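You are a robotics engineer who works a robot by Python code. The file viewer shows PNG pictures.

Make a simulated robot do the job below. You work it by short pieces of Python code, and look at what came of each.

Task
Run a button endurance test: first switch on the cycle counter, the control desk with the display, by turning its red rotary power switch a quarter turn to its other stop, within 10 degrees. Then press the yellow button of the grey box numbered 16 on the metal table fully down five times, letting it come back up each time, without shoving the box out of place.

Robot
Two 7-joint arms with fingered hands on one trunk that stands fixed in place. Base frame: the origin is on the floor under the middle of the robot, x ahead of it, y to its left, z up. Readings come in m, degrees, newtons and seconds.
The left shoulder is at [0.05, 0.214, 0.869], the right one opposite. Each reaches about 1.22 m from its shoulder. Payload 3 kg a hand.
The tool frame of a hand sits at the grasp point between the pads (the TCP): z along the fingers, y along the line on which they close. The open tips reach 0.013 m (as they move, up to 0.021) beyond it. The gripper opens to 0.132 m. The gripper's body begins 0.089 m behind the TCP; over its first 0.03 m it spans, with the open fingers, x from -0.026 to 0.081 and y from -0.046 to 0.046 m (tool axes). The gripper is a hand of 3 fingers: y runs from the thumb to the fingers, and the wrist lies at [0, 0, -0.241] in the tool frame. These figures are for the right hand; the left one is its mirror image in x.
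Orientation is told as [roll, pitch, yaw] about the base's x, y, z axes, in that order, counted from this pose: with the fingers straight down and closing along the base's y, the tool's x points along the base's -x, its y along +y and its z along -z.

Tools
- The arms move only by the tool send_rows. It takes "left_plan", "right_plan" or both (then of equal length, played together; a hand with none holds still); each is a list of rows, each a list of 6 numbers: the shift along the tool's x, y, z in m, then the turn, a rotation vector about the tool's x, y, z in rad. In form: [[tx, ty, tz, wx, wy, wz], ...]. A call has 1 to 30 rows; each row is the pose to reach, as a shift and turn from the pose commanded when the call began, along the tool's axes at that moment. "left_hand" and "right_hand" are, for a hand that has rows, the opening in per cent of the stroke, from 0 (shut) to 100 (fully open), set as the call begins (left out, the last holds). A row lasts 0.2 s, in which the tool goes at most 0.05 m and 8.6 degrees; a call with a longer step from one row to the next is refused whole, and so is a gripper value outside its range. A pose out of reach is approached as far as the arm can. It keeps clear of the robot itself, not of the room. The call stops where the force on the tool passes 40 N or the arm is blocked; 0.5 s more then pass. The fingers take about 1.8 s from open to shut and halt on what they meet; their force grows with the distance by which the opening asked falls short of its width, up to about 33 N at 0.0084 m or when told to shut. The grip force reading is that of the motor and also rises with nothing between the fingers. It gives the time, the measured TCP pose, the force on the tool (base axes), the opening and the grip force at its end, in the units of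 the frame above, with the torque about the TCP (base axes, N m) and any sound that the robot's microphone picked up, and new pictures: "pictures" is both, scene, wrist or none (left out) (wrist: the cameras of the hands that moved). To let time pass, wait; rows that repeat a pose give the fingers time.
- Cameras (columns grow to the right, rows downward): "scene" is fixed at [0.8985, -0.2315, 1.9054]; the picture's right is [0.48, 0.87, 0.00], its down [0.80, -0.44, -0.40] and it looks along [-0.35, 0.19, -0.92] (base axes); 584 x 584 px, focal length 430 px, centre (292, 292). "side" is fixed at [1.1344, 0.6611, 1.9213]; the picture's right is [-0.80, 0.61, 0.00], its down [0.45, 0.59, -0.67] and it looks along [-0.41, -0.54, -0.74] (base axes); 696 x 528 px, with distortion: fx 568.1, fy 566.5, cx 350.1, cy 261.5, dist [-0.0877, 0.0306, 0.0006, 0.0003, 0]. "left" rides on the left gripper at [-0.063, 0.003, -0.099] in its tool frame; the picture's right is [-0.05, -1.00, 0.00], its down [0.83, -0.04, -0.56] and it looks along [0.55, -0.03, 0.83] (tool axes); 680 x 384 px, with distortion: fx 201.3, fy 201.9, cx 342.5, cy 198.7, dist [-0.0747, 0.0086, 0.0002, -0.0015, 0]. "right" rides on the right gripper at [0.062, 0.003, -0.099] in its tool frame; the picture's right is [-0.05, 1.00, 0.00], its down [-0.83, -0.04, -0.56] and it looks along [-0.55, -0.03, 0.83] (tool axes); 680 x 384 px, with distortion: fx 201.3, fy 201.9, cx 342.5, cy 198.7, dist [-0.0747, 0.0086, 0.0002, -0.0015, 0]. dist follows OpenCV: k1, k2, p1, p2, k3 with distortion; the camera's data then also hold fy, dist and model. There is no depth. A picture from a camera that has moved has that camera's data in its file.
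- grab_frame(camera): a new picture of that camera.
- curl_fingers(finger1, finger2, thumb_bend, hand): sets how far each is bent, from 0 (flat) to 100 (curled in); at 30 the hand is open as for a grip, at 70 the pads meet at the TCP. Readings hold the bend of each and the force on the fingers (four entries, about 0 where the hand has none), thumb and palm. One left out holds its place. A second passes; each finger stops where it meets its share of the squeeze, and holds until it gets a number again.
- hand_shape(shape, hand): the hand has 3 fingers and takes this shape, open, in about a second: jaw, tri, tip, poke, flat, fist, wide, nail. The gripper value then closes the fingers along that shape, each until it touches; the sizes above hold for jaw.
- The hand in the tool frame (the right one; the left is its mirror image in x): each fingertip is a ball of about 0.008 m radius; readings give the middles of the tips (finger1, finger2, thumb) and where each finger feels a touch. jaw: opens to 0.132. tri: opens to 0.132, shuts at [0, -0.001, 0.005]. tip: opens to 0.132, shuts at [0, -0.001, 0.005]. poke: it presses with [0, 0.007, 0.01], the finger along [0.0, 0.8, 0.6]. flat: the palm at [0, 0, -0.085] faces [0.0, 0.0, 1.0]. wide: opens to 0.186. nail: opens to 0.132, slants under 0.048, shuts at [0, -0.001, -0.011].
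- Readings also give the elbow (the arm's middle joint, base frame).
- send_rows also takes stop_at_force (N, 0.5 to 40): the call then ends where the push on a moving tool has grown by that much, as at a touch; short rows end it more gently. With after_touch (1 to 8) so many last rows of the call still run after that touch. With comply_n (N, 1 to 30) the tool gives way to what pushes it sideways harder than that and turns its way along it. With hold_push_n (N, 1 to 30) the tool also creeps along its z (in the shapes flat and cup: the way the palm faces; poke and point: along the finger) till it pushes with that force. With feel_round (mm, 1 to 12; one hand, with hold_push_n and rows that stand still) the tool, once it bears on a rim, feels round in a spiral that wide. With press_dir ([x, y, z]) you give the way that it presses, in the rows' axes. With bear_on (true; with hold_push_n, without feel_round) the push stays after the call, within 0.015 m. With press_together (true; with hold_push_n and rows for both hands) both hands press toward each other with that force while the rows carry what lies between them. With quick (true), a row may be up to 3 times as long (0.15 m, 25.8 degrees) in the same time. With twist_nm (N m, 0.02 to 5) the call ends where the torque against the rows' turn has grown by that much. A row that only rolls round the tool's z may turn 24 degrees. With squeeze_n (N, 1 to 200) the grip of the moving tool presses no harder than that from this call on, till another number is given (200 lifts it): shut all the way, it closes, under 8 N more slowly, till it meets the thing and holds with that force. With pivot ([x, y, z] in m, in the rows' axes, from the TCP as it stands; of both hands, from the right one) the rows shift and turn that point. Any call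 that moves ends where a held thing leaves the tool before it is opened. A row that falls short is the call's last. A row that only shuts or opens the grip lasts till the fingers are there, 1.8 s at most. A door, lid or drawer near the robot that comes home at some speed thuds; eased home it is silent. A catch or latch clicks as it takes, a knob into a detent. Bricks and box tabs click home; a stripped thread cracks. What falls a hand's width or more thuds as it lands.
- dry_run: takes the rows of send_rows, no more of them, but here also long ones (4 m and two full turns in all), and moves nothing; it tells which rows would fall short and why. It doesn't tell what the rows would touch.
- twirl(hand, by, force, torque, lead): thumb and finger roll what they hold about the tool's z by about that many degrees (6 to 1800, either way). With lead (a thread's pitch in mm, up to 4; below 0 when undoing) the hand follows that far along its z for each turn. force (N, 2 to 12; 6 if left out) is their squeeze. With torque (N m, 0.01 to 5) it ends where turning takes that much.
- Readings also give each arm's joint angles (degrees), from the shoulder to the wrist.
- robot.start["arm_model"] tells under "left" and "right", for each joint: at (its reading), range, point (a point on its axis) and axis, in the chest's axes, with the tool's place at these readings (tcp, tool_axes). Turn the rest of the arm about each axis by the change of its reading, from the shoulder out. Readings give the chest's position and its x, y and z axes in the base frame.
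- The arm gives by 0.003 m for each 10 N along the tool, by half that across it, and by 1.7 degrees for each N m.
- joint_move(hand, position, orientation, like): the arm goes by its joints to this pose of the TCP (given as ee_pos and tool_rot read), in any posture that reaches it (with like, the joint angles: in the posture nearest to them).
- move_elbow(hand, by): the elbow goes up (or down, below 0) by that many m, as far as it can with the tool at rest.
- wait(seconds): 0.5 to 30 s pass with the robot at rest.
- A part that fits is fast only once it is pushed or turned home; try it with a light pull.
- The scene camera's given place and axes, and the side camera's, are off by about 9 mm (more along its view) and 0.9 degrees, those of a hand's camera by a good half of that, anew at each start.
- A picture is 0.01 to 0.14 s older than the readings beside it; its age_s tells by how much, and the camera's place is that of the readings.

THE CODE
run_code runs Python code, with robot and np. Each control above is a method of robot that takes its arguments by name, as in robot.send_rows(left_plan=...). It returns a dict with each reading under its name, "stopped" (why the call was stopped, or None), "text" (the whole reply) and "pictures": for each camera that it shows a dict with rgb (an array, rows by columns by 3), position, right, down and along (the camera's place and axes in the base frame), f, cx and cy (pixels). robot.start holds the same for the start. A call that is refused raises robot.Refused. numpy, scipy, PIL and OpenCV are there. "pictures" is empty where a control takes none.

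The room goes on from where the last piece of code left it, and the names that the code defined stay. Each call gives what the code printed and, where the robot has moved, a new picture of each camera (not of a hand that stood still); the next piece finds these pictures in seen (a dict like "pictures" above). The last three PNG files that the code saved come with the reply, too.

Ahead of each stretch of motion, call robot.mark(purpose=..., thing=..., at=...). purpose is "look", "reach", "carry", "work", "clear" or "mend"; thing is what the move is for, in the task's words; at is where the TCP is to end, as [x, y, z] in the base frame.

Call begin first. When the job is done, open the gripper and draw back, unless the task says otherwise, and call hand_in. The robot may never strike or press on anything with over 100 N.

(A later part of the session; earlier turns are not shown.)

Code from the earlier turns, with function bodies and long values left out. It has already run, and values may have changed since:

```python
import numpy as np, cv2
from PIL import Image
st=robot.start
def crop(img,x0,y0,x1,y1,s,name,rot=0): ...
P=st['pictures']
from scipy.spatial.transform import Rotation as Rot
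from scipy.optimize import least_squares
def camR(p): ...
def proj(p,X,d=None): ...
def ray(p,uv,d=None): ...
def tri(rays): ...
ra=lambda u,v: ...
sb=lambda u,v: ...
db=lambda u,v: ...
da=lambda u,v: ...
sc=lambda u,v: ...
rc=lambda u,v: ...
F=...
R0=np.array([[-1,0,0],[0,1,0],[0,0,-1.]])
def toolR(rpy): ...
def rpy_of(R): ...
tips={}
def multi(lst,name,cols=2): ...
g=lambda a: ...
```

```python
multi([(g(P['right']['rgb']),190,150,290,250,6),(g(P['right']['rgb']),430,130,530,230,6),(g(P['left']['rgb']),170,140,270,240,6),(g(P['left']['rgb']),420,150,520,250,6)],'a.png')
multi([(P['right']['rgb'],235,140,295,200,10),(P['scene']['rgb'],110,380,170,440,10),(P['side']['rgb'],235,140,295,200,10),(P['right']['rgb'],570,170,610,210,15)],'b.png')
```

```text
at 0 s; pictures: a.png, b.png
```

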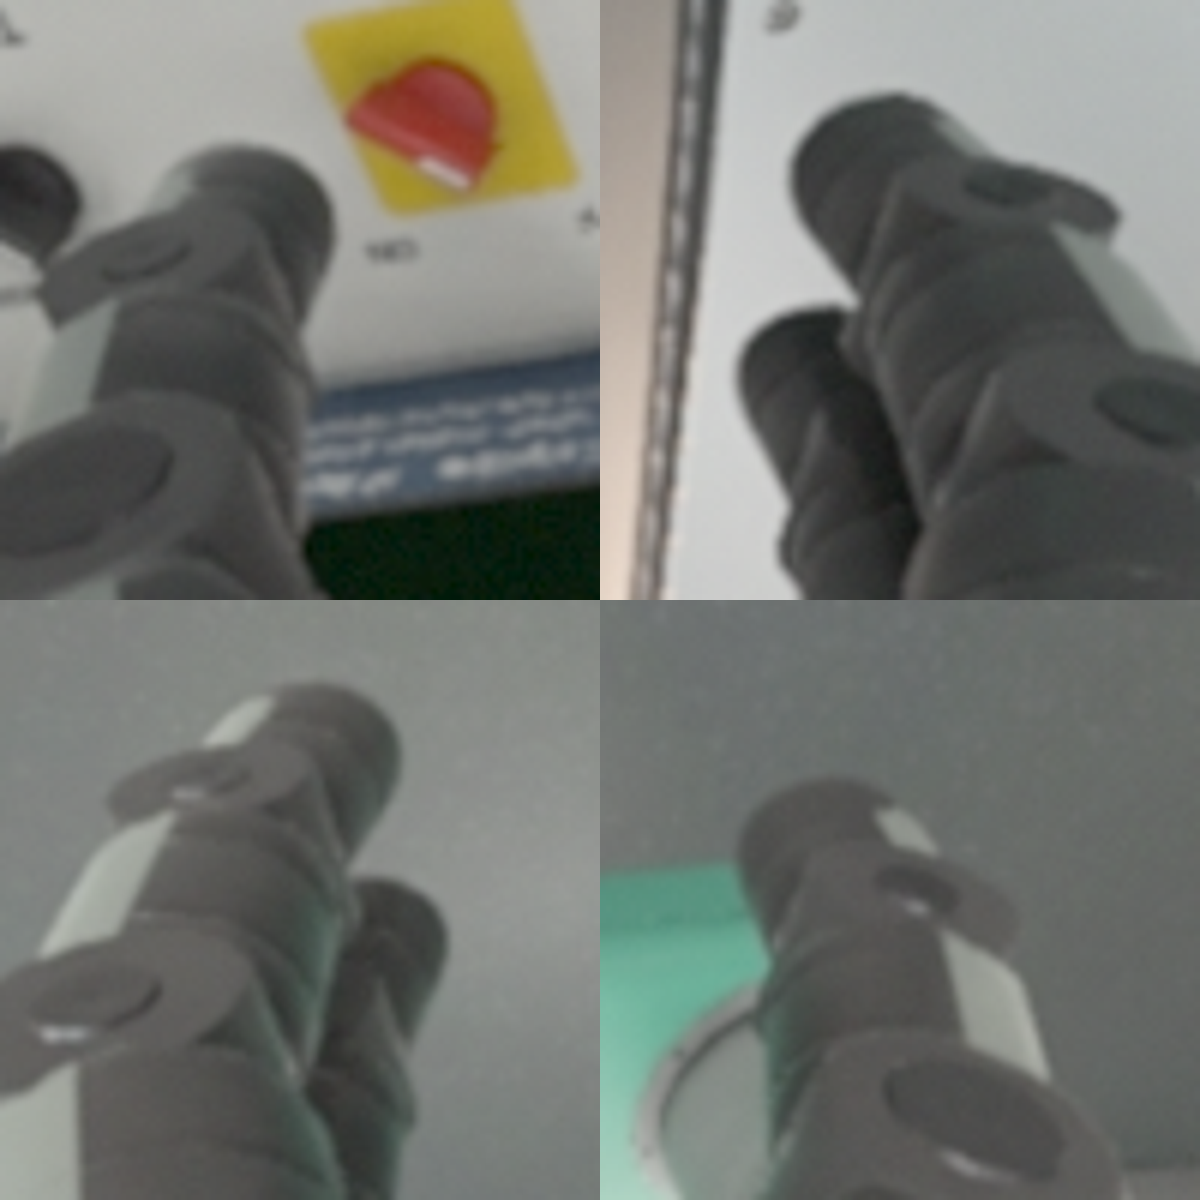

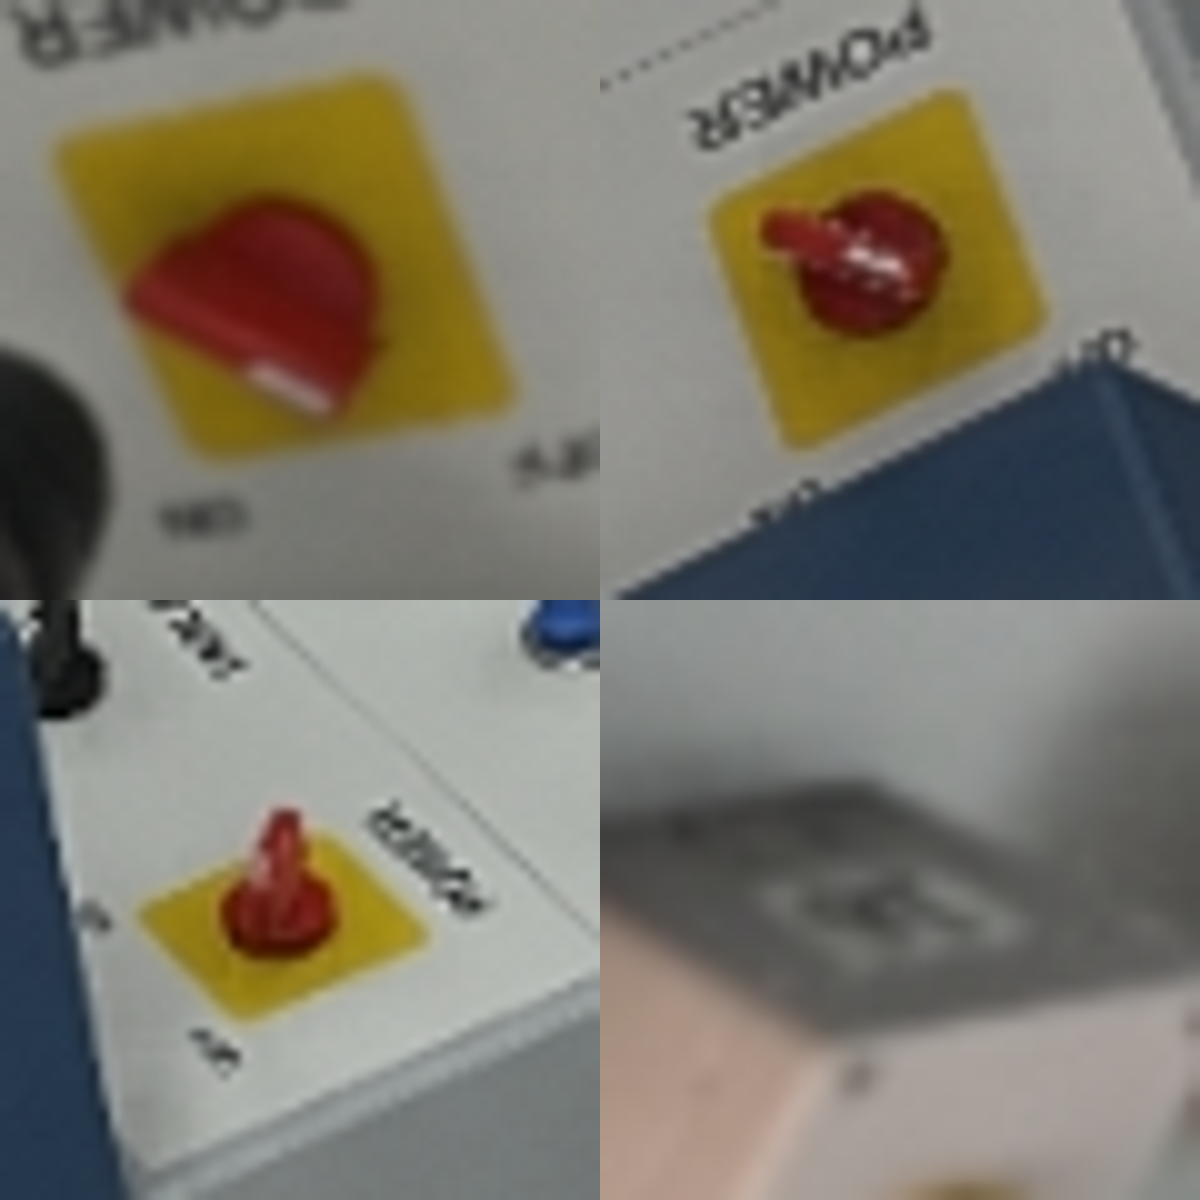

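```python
F['t0']=dict(scene=(270+122/4,220+572/4),side=(180+598/4,280+85/4),right=(400+241/4,70+250/4))
F['t1']=dict(scene=(270+574/4,220+293/4),side=(180+1035/4,280+496/4),right=(400+917/4,70+99/4))
F['t2']=dict(scene=(270+405/4,220+1100/4),side=(180+87/4,280+371/4),right=(400+182/4,70+700/4))
F['green']['left']=(430+(1141-600)/2.4,(771-600)/2.4)
kr=lambda u,v:(235+u/10,140+v/10); ks=lambda u,v:(110+(u-600)/10,380+v/10); kd=lambda u,v:(235+u/10,140+(v-600)/10)
F['mark']=dict(right=kr(291,388),scene=ks(874,263),side=kd(264,872))
F['tail']=dict(right=kr(130,298),scene=ks(767,228),side=kd(287,813))
# known points
Kn=[]
Kn+=[('scene',tips['left'][2],(280+66/6,130+385/6),1),('scene',tips['left'][0],(280+484/6,130+286/6),1),
('scene',tips['right'][2],(115+88/6,270+425/6),1),('scene',tips['right'][1],(115+555/6,270+303/6),1),
('side',tips['left'][0],(420+362/6,120+505/6),1),('side',tips['left'][1],(420+421/6,120+485/6),1),('side',tips['left'][2],(420+125/6,120+243/6),1),
('side',tips['right'][1],(260+321/6,70+475/6),1),('side',tips['right'][0],(260+376/6,70+460/6),1),('side',tips['right'][2],(260+192/6,70+278/6),1),
('right',tips['right'][2],(231.3,188),2.5),('right',tips['right'][0],(476.3,159.5),2.5),('right',tips['right'][1],(465.8,193.7),2.5),
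('left',tips['left'][0],(222.5,167.5),2.5),('left',tips['left'][1],(232,198.3),2.5),('left',tips['left'][2],(457.5,193.3),2.5)]
bs=lambda u,v:(185+u/4.5,215+v/4.5); bd=lambda u,v:(410+(u-600)/4,280+v/4); bl=lambda u,v:(315+u/6,100+(v-600)/6)
B=[('scene',0,bs(392,472)),('scene',60,bs(524,294)),('scene',120,bs(425,114)),('scene',-60,bs(154,457)),('scene',-120,bs(69,267)),
('side',0,bd(710,415)),('side',60,bd(965,517)),('side',120,bd(1153,380)),('side',180,bd(1080,171)),('side',-120,bd(850,92)),('side',-60,bd(668,202)),
('left',0,bl(290,686)),('left',60,bl(86,821)),('left',-60,bl(497,797)),('left',120,bl(106,1033)),('left',-120,bl(480,1015))]
cams=['scene','side','right','left']
CAM={c:P[c] for c in cams}; OWN={c:c for c in cams}
def BA(verbose=True):
    names=list(F)
    X0=np.array([tri([ray(CAM[c],uv) for c,uv in F[k].items()]) for k in names])
    def unpack(x):
        return {c:x[6*i:6*i+6] for i,c in enumerate(cams)},x[24:26],x[26:].reshape(-1,3)
    def res(x):
        D,b,X=unpack(x); r=[]
        for c in cams:
            s=1 if c in('scene','side') else .6
            r+=list(D[c][:3]/(s*np.array([.005,.005,.008])))+list(D[c][3:]/(s*np.radians(.6)))
        for k,Xk in zip(names,X):
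            for c,uv in F[k].items(): r+=list((proj(CAM[c],Xk,D[OWN[c]])[0]-uv)/.5)
        for c,Xk,uv,s in Kn: r+=list((proj(CAM[c],Xk,D[OWN[c]])[0]-uv)/s)
        for c,a,uv in B:
            a=np.radians(a); r+=list((proj(CAM[c],[b[0]*np.cos(a),b[0]*np.sin(a),b[1]],D[OWN[c]])[0]-uv)/.4)
        return np.array(r)
    s=least_squares(res,np.r_[np.zeros(24),.22,.03,X0.ravel()],loss='soft_l1',x_scale=.01)
    D,b,X=unpack(s.x)
    if verbose:
        print('cost',s.cost,len(s.fun),b)
        for c in cams: print(c,(D[c][:3]*1000).round(1),np.degrees(D[c][3:]).round(2))
        for k,Xk in zip(names,X): print(k,Xk.round(4),{c:(proj(CAM[c],Xk,D[OWN[c]])[0]-uv).round(1).tolist() for c,uv in F[k].items()})
        for c,Xk,uv,s_ in Kn: print(c,(proj(CAM[c],Xk,D[OWN[c]])[0]-uv).round(1),end='; ')
    return D,dict(zip(names,X))
D,W=BA()
```

```text
cost 92.78466981069556 230 [0.24348947 0.0524184 ]
scene [-6.9  4.8 -4.2] [ 0.49 -0.73 -1.21]
side [15.5 -4.5  6.3] [-0.59 -1.16 -0.77]
right [-3.1  3.9  2.9] [ 0.01  0.16 -0.82]
left [ 0.8 -0.7 -3.8] [-0.25 -0.41 -0.42]
yOFF [ 0.6267 -0.4472  0.9188] {'right': [0.3, -0.4], 'scene': [-0.0, 0.0], 'side': [-1.2, -0.6]}
yON [ 0.6258 -0.5069  0.9172] {'right': [0.1, -0.2], 'scene': [0.1, 0.2], 'side': [-0.2, -0.6]}
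yNR [ 0.5641 -0.5074  0.9155] {'right': [-0.1, 0.2], 'scene': [-0.0, 0.0], 'side': [0.4, 0.2]}
yNL [ 0.565  -0.4465  0.917 ] {'right': [0.0, 0.3], 'scene': [-0.4, -0.3], 'side': [0.3, 0.7]}
green [ 0.4616 -0.4569  0.9246] {'right': [0.1, 0.1], 'scene': [-0.0, -0.0], 'side': [-0.1, 0.3], 'left': [0.1, 0.3]}
blue [ 0.4611 -0.5407  0.9245] {'right': [-0.3, 0.1], 'scene': [0.2, -0.0], 'side': [0.1, 0.4]}
white [ 0.4599 -0.6267  0.9228] {'right': [-0.0, -0.1], 'scene': [0.1, 0.2], 'side': [0.0, -0.1]}
black [ 0.4603 -0.7116  0.9216] {'right': [-0.1, 0.2], 'scene': [-0.1, -0.1], 'side': [0.2, 0.5]}
dash0 [ 0.5279 -0.4164  0.9175] {'right': [-0.1, 0.2], 'scene': [-0.1, -0.2], 'side': [0.3, 0.3]}
dash1 [ 0.5267 -0.7887  0.9154] {'right': [0.0, -0.0], 'side': [-0.0, -0.0]}
stop [ 0.4695 -0.8212  0.9558] {'right': [-0.1, 0.0], 'side': [0.0, 0.2]}
s00 [0.8457 0.2329 0.8531] {'right': [-0.1, 0.2], 'scene': [-0.1, -0.1], 'side': [0.0, 0.1]}
s01 [0.845  0.295  0.8537] {'right': [-0.1, 0.1], 'scene': [0.0, 0.0], 'side': [0.1, -0.0]}
s11 [0.9375 0.2963 0.8539] {'right': [-0.1, -0.0], 'scene': [0.1, -0.1], 'side': [-0.0, -0.1]}
s10 [0.9384 0.234  0.8529] {'right': [-0.1, -0.0], 'scene': [0.1, 0.0], 'side': [0.1, -0.1]}
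btn [0.8918 0.2641 0.8603] {'right': [0.4, -0.2], 'scene': [-0.3, 0.1], 'side': [-0.2, 0.1]}
b2s00 [0.8439 0.4303 0.8541] {'scene': [0.0, 0.1], 'side': [-0.0, -0.0], 'right': [0.1, -0.1]}
blueTopF [ 0.6889 -0.4008  1.1036] {'right': [-0.2, -0.0], 'scene': [0.6, 0.0], 'side': [-0.0, -0.2]}
blueTopB [ 0.7433 -0.4022  1.1052] {'right': [0.5, -0.2], 'scene': [-0.3, 0.4], 'side': [0.2, -1.0]}
t0 [ 0.6459 -0.0862  0.7792] {'scene': [-0.1, 0.1], 'side': [0.3, 0.0], 'right': [0.0, 0.2]}
t1 [0.6166 0.2946 0.7828] {'scene': [-0.3, 0.0], 'side': [0.2, 0.1], 'right': [0.1, 0.2]}
t2 [ 1.005  -0.0873  0.7807] {'scene': [0.0, -0.1], 'side': [-0.1, 0.0], 'right': [-0.1, -0.0]}
mark [ 0.6027 -0.4706  0.9438] {'right': [-0.0, -0.2], 'scene': [0.2, 0.0], 'side': [-0.3, -0.3]}
tail [ 0.5838 -0.49    0.9425] {'right': [0.1, -0.1], 'scene': [-0.1, 0.0], 'side': [-0.1, -0.1]}
scene [2.1 0.1]; scene [1. 2.]; scene [-1.9 -3.2]; scene [-2.8 -1. ]; side [-2.   1.3]; side [-1.6  1.4]; side [-0.1  0.4]; side [ 0.7 -2. ]; side [ 0.2 -2.2]; side [ 1.5 -2.5]; right [-8.7 -2.6]; right [-0.3  0.9]; right [-0.3  0.3]; left [ 0.4 -3. ]; left [-0.4 -1.5]; left [0.6 0.6];
at 0 s; pictures: none, as the robot has not moved
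```

```python
def BA2(useB=True,useK=True,freef=0.0,show=('yOFF','yON','yNR','yNL','mark','tail','btn','s00','s11','t0','t1','t2','dash0','dash1','green','black'),sB=.4):
    names=list(F)
    X0=np.array([tri([ray(CAM[c],uv) for c,uv in F[k].items()]) for k in names])
    def unpack(x):
        return {c:x[6*i:6*i+6] for i,c in enumerate(cams)},x[24:27],dict(zip(cams,x[27:31])),x[31:].reshape(-1,3)
    def pj(c,X,D,ff):
        p=CAM[c]; u=proj(p,X,D[OWN[c]])[0]; cc=np.array([p['cx'],p['cy']]); return cc+(u-cc)*(1+ff[OWN[c]])
    def res(x):
        D,b,ff,X=unpack(x); r=[]
        for c in cams:
            s=1 if c in('scene','side') else .6
            r+=list(D[c][:3]/(s*np.array([.005,.005,.008])))+list(D[c][3:]/(s*np.radians(.6)))+[ff[c]/(freef+1e-5)]
        for k,Xk in zip(names,X):
            for c,uv in F[k].items(): r+=list((pj(c,Xk,D,ff)-uv)/.4)
        if useK:
            for c,Xk,uv,s in Kn: r+=list((pj(c,Xk,D,ff)-uv)/s)
        r+=[(b[0]-.24)/.05,(b[1]-.04)/.05,b[2]/.01]
        if useB:
          for c,a,uv in B:
            a=np.radians(a)+b[2]; r+=list((pj(c,[b[0]*np.cos(a),b[0]*np.sin(a),b[1]],D,ff)-uv)/sB)
        return np.array(r)
    s=least_squares(res,np.r_[np.zeros(24),.22,.03,0,np.zeros(4),X0.ravel()],x_scale=.01)
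    D,b,ff,X=unpack(s.x)
    print('cost',s.cost,len(s.fun),b,{k:round(v,4) for k,v in ff.items()})
    for c in cams: print(c,(D[c][:3]*1000).round(1),np.degrees(D[c][3:]).round(2))
    for k,Xk in zip(names,X):
        if k in show: print(k,Xk.round(4),end='; ')
    print()
    for c,Xk,uv,s_ in Kn: print(c,(pj(c,Xk,D,ff)-uv).round(1),end='; ')
    print()
    for c,a,uv in B:
        a=np.radians(a)+b[2]; print(c,(pj(c,[b[0]*np.cos(a),b[0]*np.sin(a),b[1]],D,ff)-uv).round(1),end='; ')
    print('\n')
    return D,dict(zip(names,X))
BA2();BA2(useB=False);BA2(useK=False);_=BA2(freef=.01)
```

```text
cost 46.56750536532102 237 [ 0.24473055  0.04742792 -0.04359681] {'scene': np.float64(0.0), 'side': np.float64(0.0), 'right': np.float64(0.0), 'left': np.float64(0.0)}
scene [-8.7  2.5 -5.1] [ 0.25 -0.7  -0.16]
side [ 1.4 -2.5  5. ] [-0.4  -0.68  0.14]
right [-3.2  3.4 -0.7] [ 0.07 -0.72 -0.23]
left [ 1.2 -0.4 -4.3] [-0.09 -0.56  0.33]
yOFF [ 0.621  -0.4508  0.9224]; yON [ 0.6194 -0.5108  0.921 ]; yNR [ 0.5577 -0.5102  0.9196]; yNL [ 0.5596 -0.4492  0.9212]; green [ 0.4561 -0.458   0.9284]; black [ 0.4505 -0.7125  0.9272]; dash0 [ 0.5231 -0.4186  0.9211]; dash1 [ 0.5155 -0.7907  0.9212]; s00 [0.8518 0.2243 0.8514]; s11 [0.9448 0.2861 0.8516]; btn [0.8984 0.2547 0.8583]; t0 [ 0.6466 -0.0917  0.78  ]; t1 [0.6237 0.2898 0.7809]; t2 [ 1.0058 -0.0992  0.7812]; mark [ 0.5969 -0.4739  0.9477]; tail [ 0.5777 -0.4929  0.9466]; 
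scene [ 0.9 -0.6]; scene [-0.5  0.1]; scene [-0.2 -0.8]; scene [-1.5 -0. ]; side [-0.7  0.4]; side [-0.4  0.3]; side [0.1 0.2]; side [ 0.3 -0.2]; side [-0.3 -0.6]; side [ 0.1 -0.4]; right [-1.6  0. ]; right [-0.5  1.3]; right [0.3 0.1]; left [ 0.5 -1.2]; left [ 0. -0.]; left [ 0.2 -0.8]; 
scene [0.  0.1]; scene [-0.  -0.3]; scene [0.1 0.1]; scene [0.2 0.3]; scene [-0.1 -0.1]; side [0.2 0.4]; side [ 0.2 -0.2]; side [-0.2  0. ]; side [-0.  0.]; side [-0.1 -0.3]; side [-0.  -0.1]; left [-0.2 -0.2]; left [-0.1  0. ]; left [-0.1  0.2]; left [0.1 0.2]; left [-0.2 -0.1]; 

cost 32.620977525863026 205 [ 2.40000000e-01  4.00000000e-02 -2.31358009e-22] {'scene': np.float64(0.0), 'side': np.float64(0.0), 'right': np.float64(0.0), 'left': np.float64(0.0)}
scene [-8.1  2.6 -5.2] [ 0.23 -0.75 -0.03]
side [ 1.5 -2.6  5.3] [-0.38 -0.71  0.29]
right [-3.1  3.6 -1.3] [ 0.03 -0.85 -0.21]
left [ 0.3 -0.8 -3.3] [-0.21 -0.28  0.41]
yOFF [ 0.6206 -0.4514  0.9236]; yON [ 0.6189 -0.5113  0.9222]; yNR [ 0.5573 -0.5106  0.9208]; yNL [ 0.5592 -0.4497  0.9223]; green [ 0.456  -0.4579  0.9304]; black [ 0.4498 -0.7126  0.9286]; dash0 [ 0.5228 -0.419   0.9221]; dash1 [ 0.5147 -0.7908  0.9228]; s00 [0.8524 0.2229 0.8514]; s11 [0.9455 0.2845 0.8515]; btn [0.8991 0.2532 0.8582]; t0 [ 0.6468 -0.0927  0.7804]; t1 [0.6246 0.2887 0.7806]; t2 [ 1.0058 -0.1009  0.7819]; mark [ 0.5965 -0.4743  0.9488]; tail [ 0.5772 -0.4933  0.9477]; 
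scene [ 0.7 -0.7]; scene [-0.7 -0.2]; scene [ 0.  -0.6]; scene [-1.4  0. ]; side [-0.5  0.3]; side [-0.3  0.2]; side [0.1 0.2]; side [0.2 0.1]; side [-0.4 -0.3]; side [ 0. -0.]; right [-0.6 -0.2]; right [-0.7  1. ]; right [ 0.2 -0.3]; left [-0.4 -1.1]; left [-0.7  0.3]; left [ 1.2 -0.8]; 
scene [ 2.  -1.2]; scene [-0.7 -1.8]; scene [-2.   0.5]; scene [3.2 1.2]; scene [1.2 2.7]; side [3.5 2.7]; side [ 3.  -0.8]; side [-0.7 -1.9]; side [-2.7 -0.3]; side [-2.2  1.9]; side [0.5 3.4]; left [-3.  0.]; left [-0.9  1.1]; left [-2.8 -1.6]; left [0.7 0.1]; left [-1.  -2.6]; 

cost 38.566665142694475 205 [ 0.24482443  0.04284348 -0.03786911] {'scene': np.float64(0.0), 'side': np.float64(0.0), 'right': np.float64(0.0), 'left': np.float64(0.0)}
scene [-4.3  3.4 -1. ] [ 0.25 -0.8  -0.45]
side [ 6.6 -0.3  6.3] [-0.48 -0.86 -0.11]
right [-0.5  2.6  3.2] [ 0.04 -0.52 -0.46]
left [-1.   0.1 -1.5] [-0.02 -0.38 -0.07]
yOFF [ 0.6238 -0.4476  0.9189]; yON [ 0.6226 -0.5076  0.9174]; yNR [ 0.5609 -0.5073  0.916 ]; yNL [ 0.5625 -0.4463  0.9177]; green [ 0.4591 -0.4554  0.9253]; black [ 0.4548 -0.7101  0.9233]; dash0 [ 0.5258 -0.4159  0.9176]; dash1 [ 0.5202 -0.7879  0.9174]; s00 [0.8509 0.2282 0.8486]; s11 [0.9434 0.2905 0.8489]; btn [0.8973 0.2588 0.8555]; t0 [ 0.6475 -0.0885  0.7769]; t1 [0.6226 0.2925 0.7781]; t2 [ 1.0065 -0.0941  0.7783]; mark [ 0.5998 -0.4708  0.9441]; tail [ 0.5807 -0.4899  0.943 ]; 
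scene [ 0.  -1.5]; scene [-1.  -0.5]; scene [-2.7 -1.9]; scene [-3.5 -0.8]; side [-1.1 -1.1]; side [-0.8 -1.1]; side [-0.1 -1.4]; side [ 0.2 -2.2]; side [-0.3 -2.5]; side [ 0.4 -2.4]; right [-10.2   0.4]; right [-1.3  1.8]; right [-0.9  1.6]; left [ 0.8 -3.4]; left [ 0.2 -1.3]; left [ 5.3 -0.6]; 
scene [0.  0.2]; scene [-0.1 -0.3]; scene [0.  0.1]; scene [0.2 0.3]; scene [-0.1 -0.1]; side [0.2 0.4]; side [ 0.2 -0.2]; side [-0.2  0. ]; side [-0. -0.]; side [-0.2 -0.3]; side [-0.1 -0.1]; left [-0.1 -0.2]; left [ 0.  -0.1]; left [-0.1  0.3]; left [0.2 0.1]; left [-0.2 -0.1]; 

cost 46.30151704782946 237 [ 0.24437333  0.0491885  -0.04333899] {'scene': np.float64(0.0015), 'side': np.float64(0.0023), 'right': np.float64(0.0011), 'left': np.float64(0.0007)}
scene [-8.4  3.1 -6.3] [ 0.29 -0.71 -0.15]
side [ 0.9 -2.1  2.3] [-0.38 -0.65  0.1 ]
right [-3.2  3.4 -0.9] [ 0.12 -0.7  -0.23]
left [ 1.2 -0.4 -4.3] [-0.11 -0.55  0.33]
yOFF [ 0.6209 -0.4507  0.9222]; yON [ 0.6192 -0.5107  0.9207]; yNR [ 0.5576 -0.5101  0.9194]; yNL [ 0.5594 -0.4491  0.921 ]; green [ 0.456  -0.4579  0.9284]; black [ 0.4504 -0.7124  0.9269]; dash0 [ 0.5229 -0.4185  0.9209]; dash1 [ 0.5154 -0.7902  0.9211]; s00 [0.8515 0.2243 0.8511]; s11 [0.9445 0.2862 0.8511]; btn [0.8982 0.2548 0.8579]; t0 [ 0.6463 -0.0916  0.7799]; t1 [0.6234 0.2898 0.7809]; t2 [ 1.0054 -0.0991  0.7807]; mark [ 0.5967 -0.4738  0.9475]; tail [ 0.5775 -0.4928  0.9463]; 
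scene [ 0.9 -0.6]; scene [-0.5  0.1]; scene [-0.2 -0.8]; scene [-1.5 -0. ]; side [-0.7  0.5]; side [-0.5  0.4]; side [0.1 0.3]; side [ 0.3 -0.3]; side [-0.3 -0.6]; side [ 0.1 -0.5]; right [-1.5  0.2]; right [-0.6  1.6]; right [0.2 0.3]; left [ 0.5 -1.2]; left [-0. -0.]; left [ 0.3 -0.9]; 
scene [0.  0.1]; scene [-0.  -0.3]; scene [0.  0.1]; scene [0.2 0.3]; scene [-0.1 -0.1]; side [0.3 0.3]; side [ 0.2 -0.2]; side [-0.2  0. ]; side [0.  0.1]; side [-0.1 -0.3]; side [-0.  -0.1]; left [-0.2 -0.2]; left [-0.1  0. ]; left [-0.1  0.2]; left [0.1 0.2]; left [-0.1 -0.1];
at 0 s; pictures: none, as the robot has not moved
```

```python
D,W=BA2()
print(W['blueTopF'],W['blueTopB'])
def onplane(p,uv,d,z):
    c,v=ray(p,uv,d); return c+v*(z-c[2])/v[2]
# wall foot in right camera, desk corners
for uv in [ra(65,480),ra(775,375),ra(285,1168)]: print('desk',onplane(P['right'],uv,D['right'],.921).round(3))
print('wall top',onplane(P['scene'],sb(0,885),D['scene'],W['blueTopF'][2]).round(3))
# black part on the right hand
Xb=tri([ray(P['scene'],(115+(828-600)/6,270+315/6),D['scene']),ray(P['side'],(260+(752-600)/6,70+122/6),D['side'])])
print('black part in tool',(Xb-st['right_ee_pos'])@toolR(st['right_tool_rot']))
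cmd={h:[np.array(st[h+'_ee_pos']),toolR(st[h+'_tool_rot'])] for h in('left','right')}
def rows_of(h,poses):
    p0,Rr=cmd[h]
    return [list(map(float,np.r_[Rr.T@(p-p0),Rot.from_matrix(Rr.T@R).as_rotvec()])) for p,R in poses]
def ease(n):
    t=np.arange(1,n+1)/n; return t-np.sin(2*np.pi*t)/(2*np.pi)*.8
def bez(pts,s):
    pts=[np.array(p,float) for p in pts]
    while len(pts)>1: pts=[(1-s)*a+s*b for a,b in zip(pts,pts[1:])]
    return pts[0]
def path(h,pts,R1,n):
    p0,Rr=cmd[h]; w=Rot.from_matrix(Rr.T@R1).as_rotvec()
    return [(bez([p0]+list(pts),s),Rr@Rot.from_rotvec(w*s).as_matrix()) for s in ease(n)]
def steps(poses,h):
    a=[tuple(cmd[h])]+list(poses)
    return max(np.linalg.norm(b[0]-c[0]) for b,c in zip(a,a[1:])),max(np.degrees(Rot.from_matrix(b[1].T@c[1]).magnitude()) for b,c in zip(a,a[1:]))
sw=np.mean([W[k] for k in('yOFF','yON','yNR','yNL')],0); print('switch',sw)
ps=path('right',[[sw[0],sw[1],1.10],[sw[0],sw[1],1.0]],toolR([0,0,43.8]),12)
print(steps(ps,'right'))
test=[ps[5],ps[-1],(np.r_[sw[:2],.945],toolR([0,0,43.8])),(np.r_[sw[:2],.945],toolR([0,0,0])),(np.r_[sw[:2],.945],toolR([0,0,-50]))]
print(robot.dry_run(right_plan=rows_of('right',test))['text'])
```

```text
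cost 46.56750536532102 237 [ 0.24473055  0.04742792 -0.04359681] {'scene': np.float64(0.0), 'side': np.float64(0.0), 'right': np.float64(0.0), 'left': np.float64(0.0)}
scene [-8.7  2.5 -5.1] [ 0.25 -0.7  -0.16]
side [ 1.4 -2.5  5. ] [-0.4  -0.68  0.14]
right [-3.2  3.4 -0.7] [ 0.07 -0.72 -0.23]
left [ 1.2 -0.4 -4.3] [-0.09 -0.56  0.33]
yOFF [ 0.621  -0.4508  0.9224]; yON [ 0.6194 -0.5108  0.921 ]; yNR [ 0.5577 -0.5102  0.9196]; yNL [ 0.5596 -0.4492  0.9212]; green [ 0.4561 -0.458   0.9284]; black [ 0.4505 -0.7125  0.9272]; dash0 [ 0.5231 -0.4186  0.9211]; dash1 [ 0.5155 -0.7907  0.9212]; s00 [0.8518 0.2243 0.8514]; s11 [0.9448 0.2861 0.8516]; btn [0.8984 0.2547 0.8583]; t0 [ 0.6466 -0.0917  0.78  ]; t1 [0.6237 0.2898 0.7809]; t2 [ 1.0058 -0.0992  0.7812]; mark [ 0.5969 -0.4739  0.9477]; tail [ 0.5777 -0.4929  0.9466]; 
scene [ 0.9 -0.6]; scene [-0.5  0.1]; scene [-0.2 -0.8]; scene [-1.5 -0. ]; side [-0.7  0.4]; side [-0.4  0.3]; side [0.1 0.2]; side [ 0.3 -0.2]; side [-0.3 -0.6]; side [ 0.1 -0.4]; right [-1.6  0. ]; right [-0.5  1.3]; right [0.3 0.1]; left [ 0.5 -1.2]; left [ 0. -0.]; left [ 0.2 -0.8]; 
scene [0.  0.1]; scene [-0.  -0.3]; scene [0.1 0.1]; scene [0.2 0.3]; scene [-0.1 -0.1]; side [0.2 0.4]; side [ 0.2 -0.2]; side [-0.2  0. ]; side [-0.  0.]; side [-0.1 -0.3]; side [-0.  -0.1]; left [-0.2 -0.2]; left [-0.1  0. ]; left [-0.1  0.2]; left [0.1 0.2]; left [-0.2 -0.1]; 

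[ 0.68409068 -0.40453225  1.10687862] [ 0.73856348 -0.40687841  1.10812655]
desk [ 0.677 -0.404  0.921]
desk [ 0.666 -0.893  0.921]
desk [ 0.392 -0.405  0.921]
wall top [ 0.677 -0.693  1.107]
black part in tool [-0.03827966  0.0019369  -0.12074912]
switch [ 0.58943732 -0.48028508  0.92105252]
(np.float64(0.031891337270749026), np.float64(7.702554273872795))
every row is in reach
right fingertips at the last pose, as now bent (base frame): [[0.639, -0.424, 0.94], [0.654, -0.442, 0.94], [0.533, -0.529, 0.941]]
at 0 s; pictures: scene, side
```

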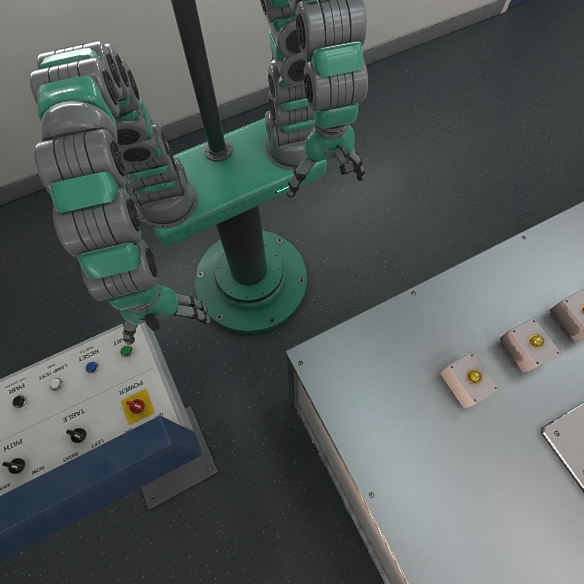

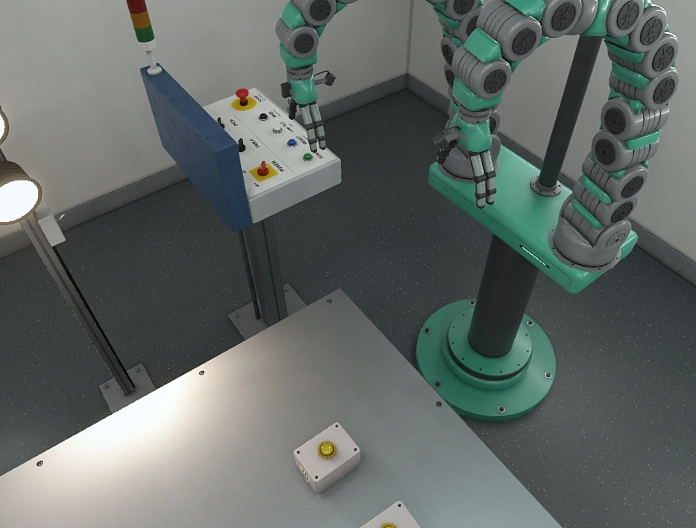

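```python
def go(h,poses,hand=None,**kw):
    a={h+'_plan':rows_of(h,poses)}
    if hand is not None: a[h+'_hand']=hand
    r=robot.send_rows(**a,**kw)
    if r['stopped'] is None: cmd[h]=[poses[-1][0].copy(),poses[-1][1].copy()]
    else: cmd[h]=[np.array(r[h+'_ee_pos']),toolR(r[h+'_tool_rot'])]
    return r
robot.mark(purpose='reach',thing='red rotary power switch',at=[float(sw[0]),float(sw[1]),1.0])
r=go('right',ps,hand=26)
print(r['text']); r1=r
```

```text
clock: 2.8
left_ee_pos: [0.4291, 0.0852, 1.1869]
left_tool_rot: [0.0, 0.0, -8.5]
left_contact_force: [-0.3, -0.2, -0.4]
left_moment: [0.01, -0.01, 0.04]
left_gripper_width: 0.1319
left_finger_force: 0.0
left_shape: jaw
left_bend: [30.0, 30.0, 30.0]
left_finger forces: [0.0, 0.0, 0.0, 0.1, 0.0, 0.0]
left_fingertips: [[-0.0114, 0.0733, 0.0045], [0.0124, 0.0743, 0.0053], [0.0002, -0.0743, 0.0037]]
left_joint angles: [-12.4, 0.3, -3.8, 19.7, 7.8, 33.4, 95.3]
left_elbow: [0.1847, 0.1457, 1.4969]
right_ee_pos: [0.5908, -0.4808, 0.9998]
right_tool_rot: [0.0, 0.1, 43.7]
right_contact_force: [-0.5, -0.2, 0.0]
right_moment: [0.02, -0.02, -0.02]
right_gripper_width: 0.0337
right_finger_force: 0.1
right_shape: jaw
right_bend: [60.0, 60.0, 60.0]
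right_finger forces: [0.1, 0.0, 0.0, 0.1, 0.0, 0.0]
right_fingertips: [[0.0112, 0.0248, 0.0051], [-0.0126, 0.0244, 0.0055], [0.0001, -0.0257, 0.0036]]
right_joint angles: [12.7, 10.7, 10.3, 16.2, -17.6, 27.3, -155.2]
right_elbow: [0.3698, -0.3943, 1.3733]
right joints allow a turn about the tool's z of: [340.0, -20.0]
chest position: [-0.0005, -0.0004, 0.9544]
chest axes: [[1.0, 0.0, 0.0], [0.0, 1.0, 0.0], [0.0, 0.0, 1.0]]
at 3 s; pictures: scene, right, side
```

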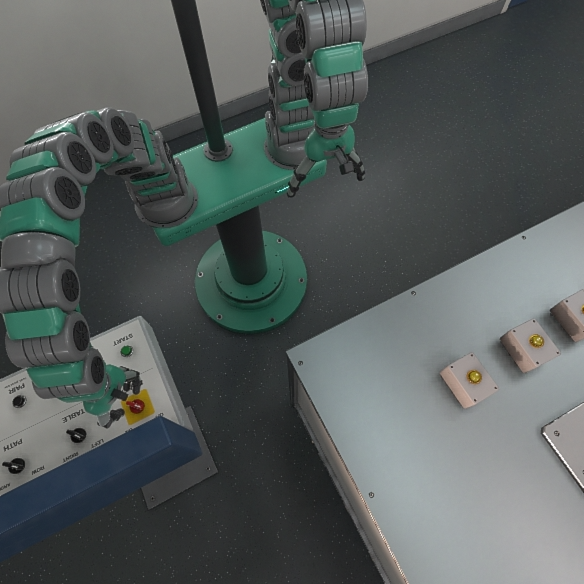

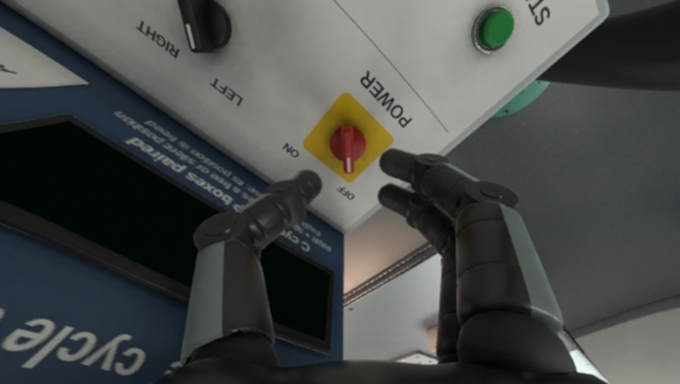

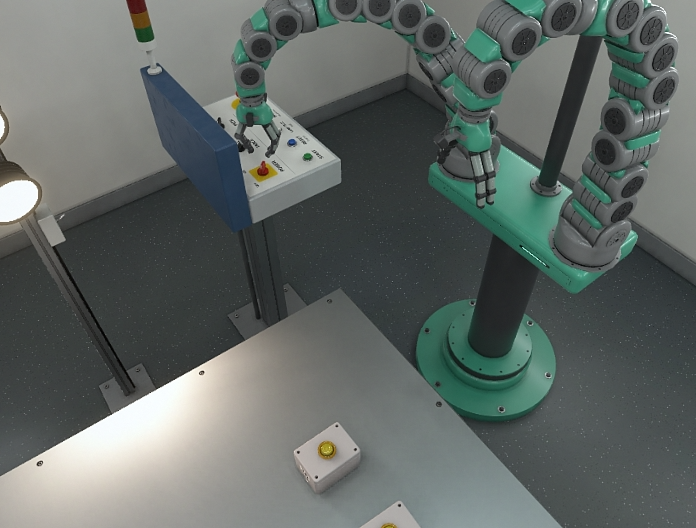

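```python
R1=seen['right']; S1=seen['side']; C1=seen['scene']
crop(R1['rgb'],285,85,425,225,8,'a.png')
crop(R1['rgb'],0,60,380,384,3,'b.png',180)
crop(S1['rgb'],220,90,310,190,10,'c.png')
print({k:proj(R1,W[k],D['right']).round(1).tolist() for k in('yOFF','yON','yNR','yNL','mark','tail','green','dash0')})
tp=np.array(r['right_ee_pos'])+np.array(r['right_fingertips'])@toolR(r['right_tool_rot']).T
print(proj(R1,tp,D['right']).round(1), proj(S1,tp,D['side']).round(1))
```

```text
{'yOFF': [[351.7, 187.5]], 'yON': [[304.5, 148.7]], 'yNR': [[349.2, 93.3]], 'yNL': [[398.1, 143.8]], 'mark': [[351.3, 168.1]], 'tail': [[349.5, 135.0]], 'green': [[500.2, 33.9]], 'dash0': [[450.6, 136.5]]}
[[393.8 168.8]
 [389.9 202.6]
 [308.7 190.2]] [[269.6 149.3]
 [267.1 154.8]
 [250.3 149.8]]
at 3 s; pictures: a.png, b.png, c.png
```

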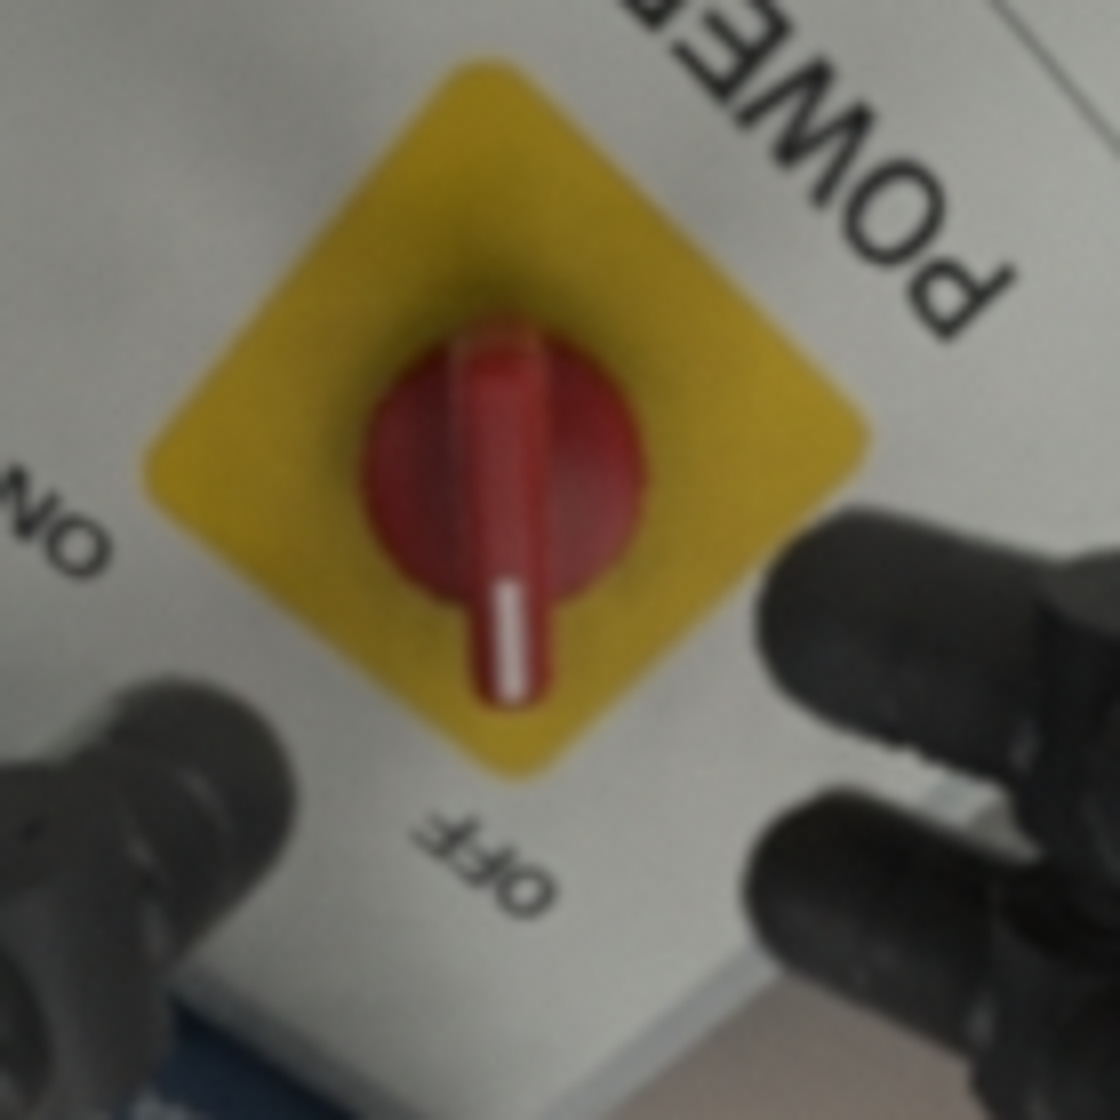

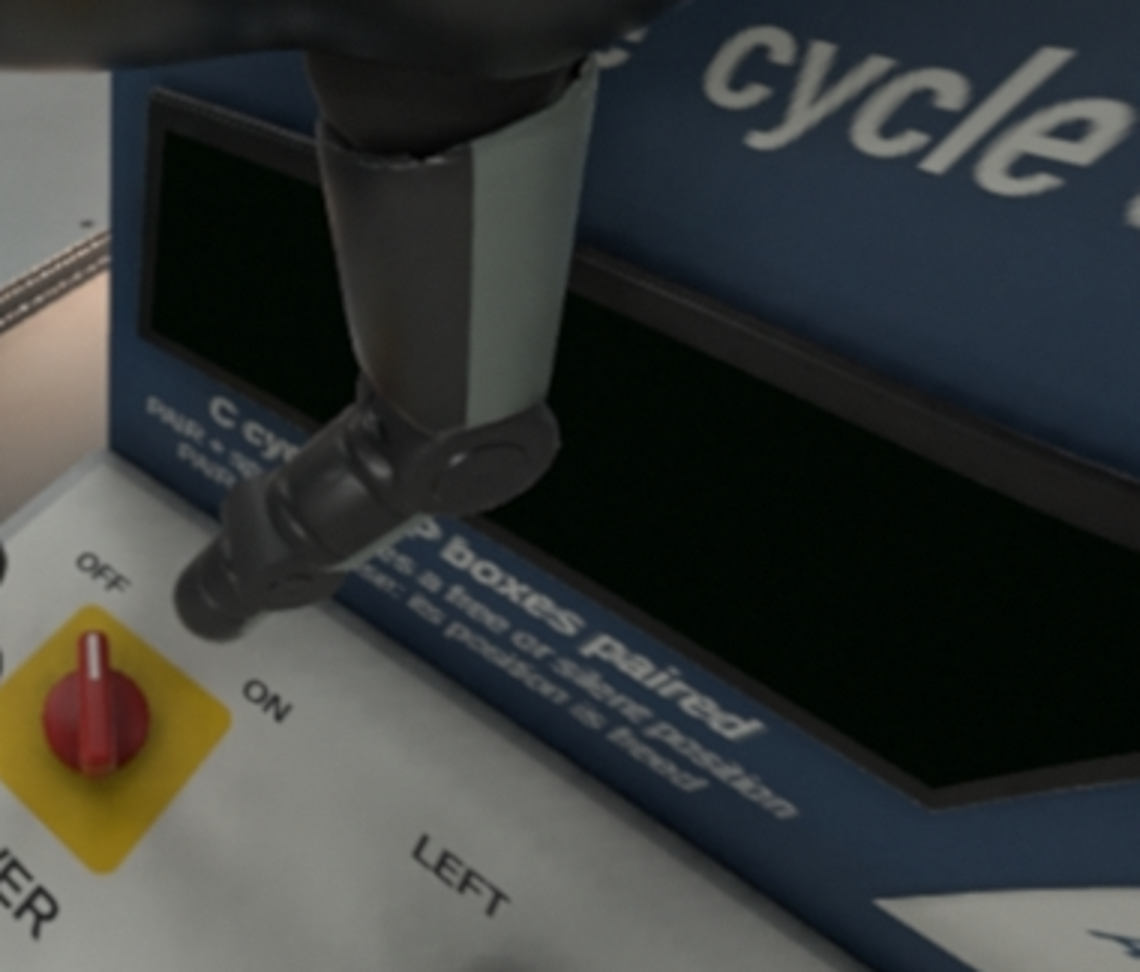

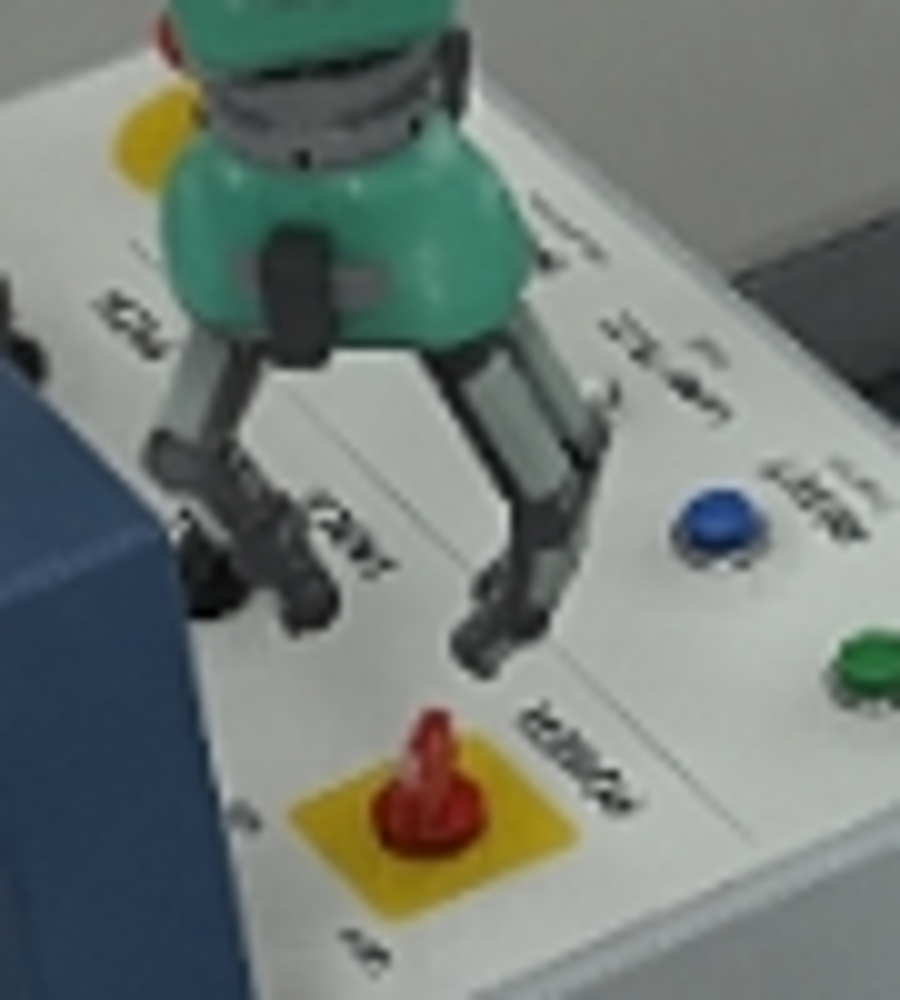

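```python
CAM['r1']=R1; OWN['r1']='right'
k1=lambda u,v:(285+u/8,85+v/8)
for k,uv in dict(yOFF=(515,782),yON=(140,470),yNR=(487,55),yNL=(873,436),mark=(510,641)).items(): F[k]['r1']=k1(*uv)
im=R1['rgb'].astype(float)
m=(im[...,1]>im[...,0]*1.6)&(im[...,1]>im[...,2]*1.3)&(im[...,1]>50); m[:,:470]=0; m[60:]=0; m[:,530:]=0
ys,xs=np.nonzero(m); print('green',xs.mean()+.5,ys.mean()+.5)
crop(R1['rgb'],420,0,540,150,6,'a.png')
tp=np.array(r['right_ee_pos'])+np.array([[.012,.0246,.0053],[-.012,.0246,.0053],[0,-.0255,.004]])@toolR(r['right_tool_rot']).T
Kn0=list(Kn)
Kn=[(c,X,uv,(5 if c in('right','left') else s)) for c,X,uv,s in Kn0]+[('r1',tp[0],k1(858,612),2),('r1',tp[1],k1(835,880),2),('r1',tp[2],k1(192,785),2),('side',tp[2],(251,150.5),1),('side',tp[1],(267.8,154.8),1)]
D,W=BA2()
print({k:(proj(R1,W[k],D['right'])[0]-F[k]['r1']).round(1).tolist() for k in('yOFF','yON','yNR','yNL','mark')})
print(np.mean([W[k] for k in('yOFF','yON','yNR','yNL')],0))
print((np.array(R1['position'])-r['right_ee_pos'])@toolR(r['right_tool_rot']),(np.array(P['right']['position'])-st['right_ee_pos'])@toolR(st['right_tool_rot']))
```

```text
green 497.93236994219654 28.647976878612717
cost 67.1774224845799 257 [ 0.2457712   0.04273812 -0.04392605] {'scene': np.float64(-0.0), 'side': np.float64(0.0), 'right': np.float64(0.0), 'left': np.float64(-0.0)}
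scene [ -7.6   2.4 -10.6] [ 0.18 -0.7  -0.14]
side [ 0.6 -1.7 -1.3] [-0.41 -0.7   0.19]
right [-3.4  7.1 -1.4] [ 0.33 -0.76 -0.13]
left [ 0.9  0.5 -5.1] [ 0.01 -0.55  0.28]
yOFF [ 0.6224 -0.4535  0.9203]; yON [ 0.6205 -0.5137  0.919 ]; yNR [ 0.56   -0.5118  0.9202]; yNL [ 0.5613 -0.4519  0.9192]; green [ 0.4569 -0.4599  0.9278]; black [ 0.4509 -0.716   0.927 ]; dash0 [ 0.5245 -0.42    0.9209]; dash1 [ 0.5162 -0.7951  0.9205]; s00 [0.8551 0.2255 0.8514]; s11 [0.9485 0.2875 0.8514]; btn [0.902  0.2561 0.8582]; t0 [ 0.6488 -0.0914  0.7798]; t1 [0.6262 0.2917 0.7816]; t2 [ 1.0096 -0.0995  0.7801]; mark [ 0.5987 -0.4755  0.9479]; tail [ 0.5793 -0.4947  0.9467]; 
scene [ 0.4 -0.4]; scene [-1.4  0.3]; scene [ 0.4 -1.5]; scene [-1.4 -0.6]; side [-0.8  0. ]; side [-0.6  0. ]; side [0.2 0.1]; side [ 1.  -0.1]; side [ 0.4 -0.4]; side [ 0.9 -0.1]; right [-0.4 -4.7]; right [-1.  -4.1]; right [ 0.1 -5. ]; left [ 1.9 -2.2]; left [ 1.1 -1. ]; left [ 0.  -1.7]; r1 [1.4 0.5]; r1 [1.3 2.1]; r1 [0.9 1.8]; side [ 0.3 -0.4]; side [ 0.3 -0.1]; 
scene [0.  0.1]; scene [-0.  -0.3]; scene [0.1 0.1]; scene [0.2 0.3]; scene [-0.  -0.1]; side [0.2 0.4]; side [ 0.2 -0.2]; side [-0.2 -0. ]; side [-0. -0.]; side [-0.2 -0.3]; side [-0.  -0.1]; left [-0.1 -0.2]; left [-0.1 -0. ]; left [-0.1  0.2]; left [0.1 0.1]; left [-0.2 -0.1]; 

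{'yOFF': [-0.1, 0.5], 'yON': [-0.2, 0.4], 'yNR': [0.3, -0.4], 'yNL': [0.2, 0.1], 'mark': [-0.0, -0.0]}
[ 0.59103702 -0.48273357  0.91968715]
[ 0.06424497  0.00286041 -0.09758802] [ 0.06169475  0.00401965 -0.0988    ]
at 3 s; pictures: a.png
```

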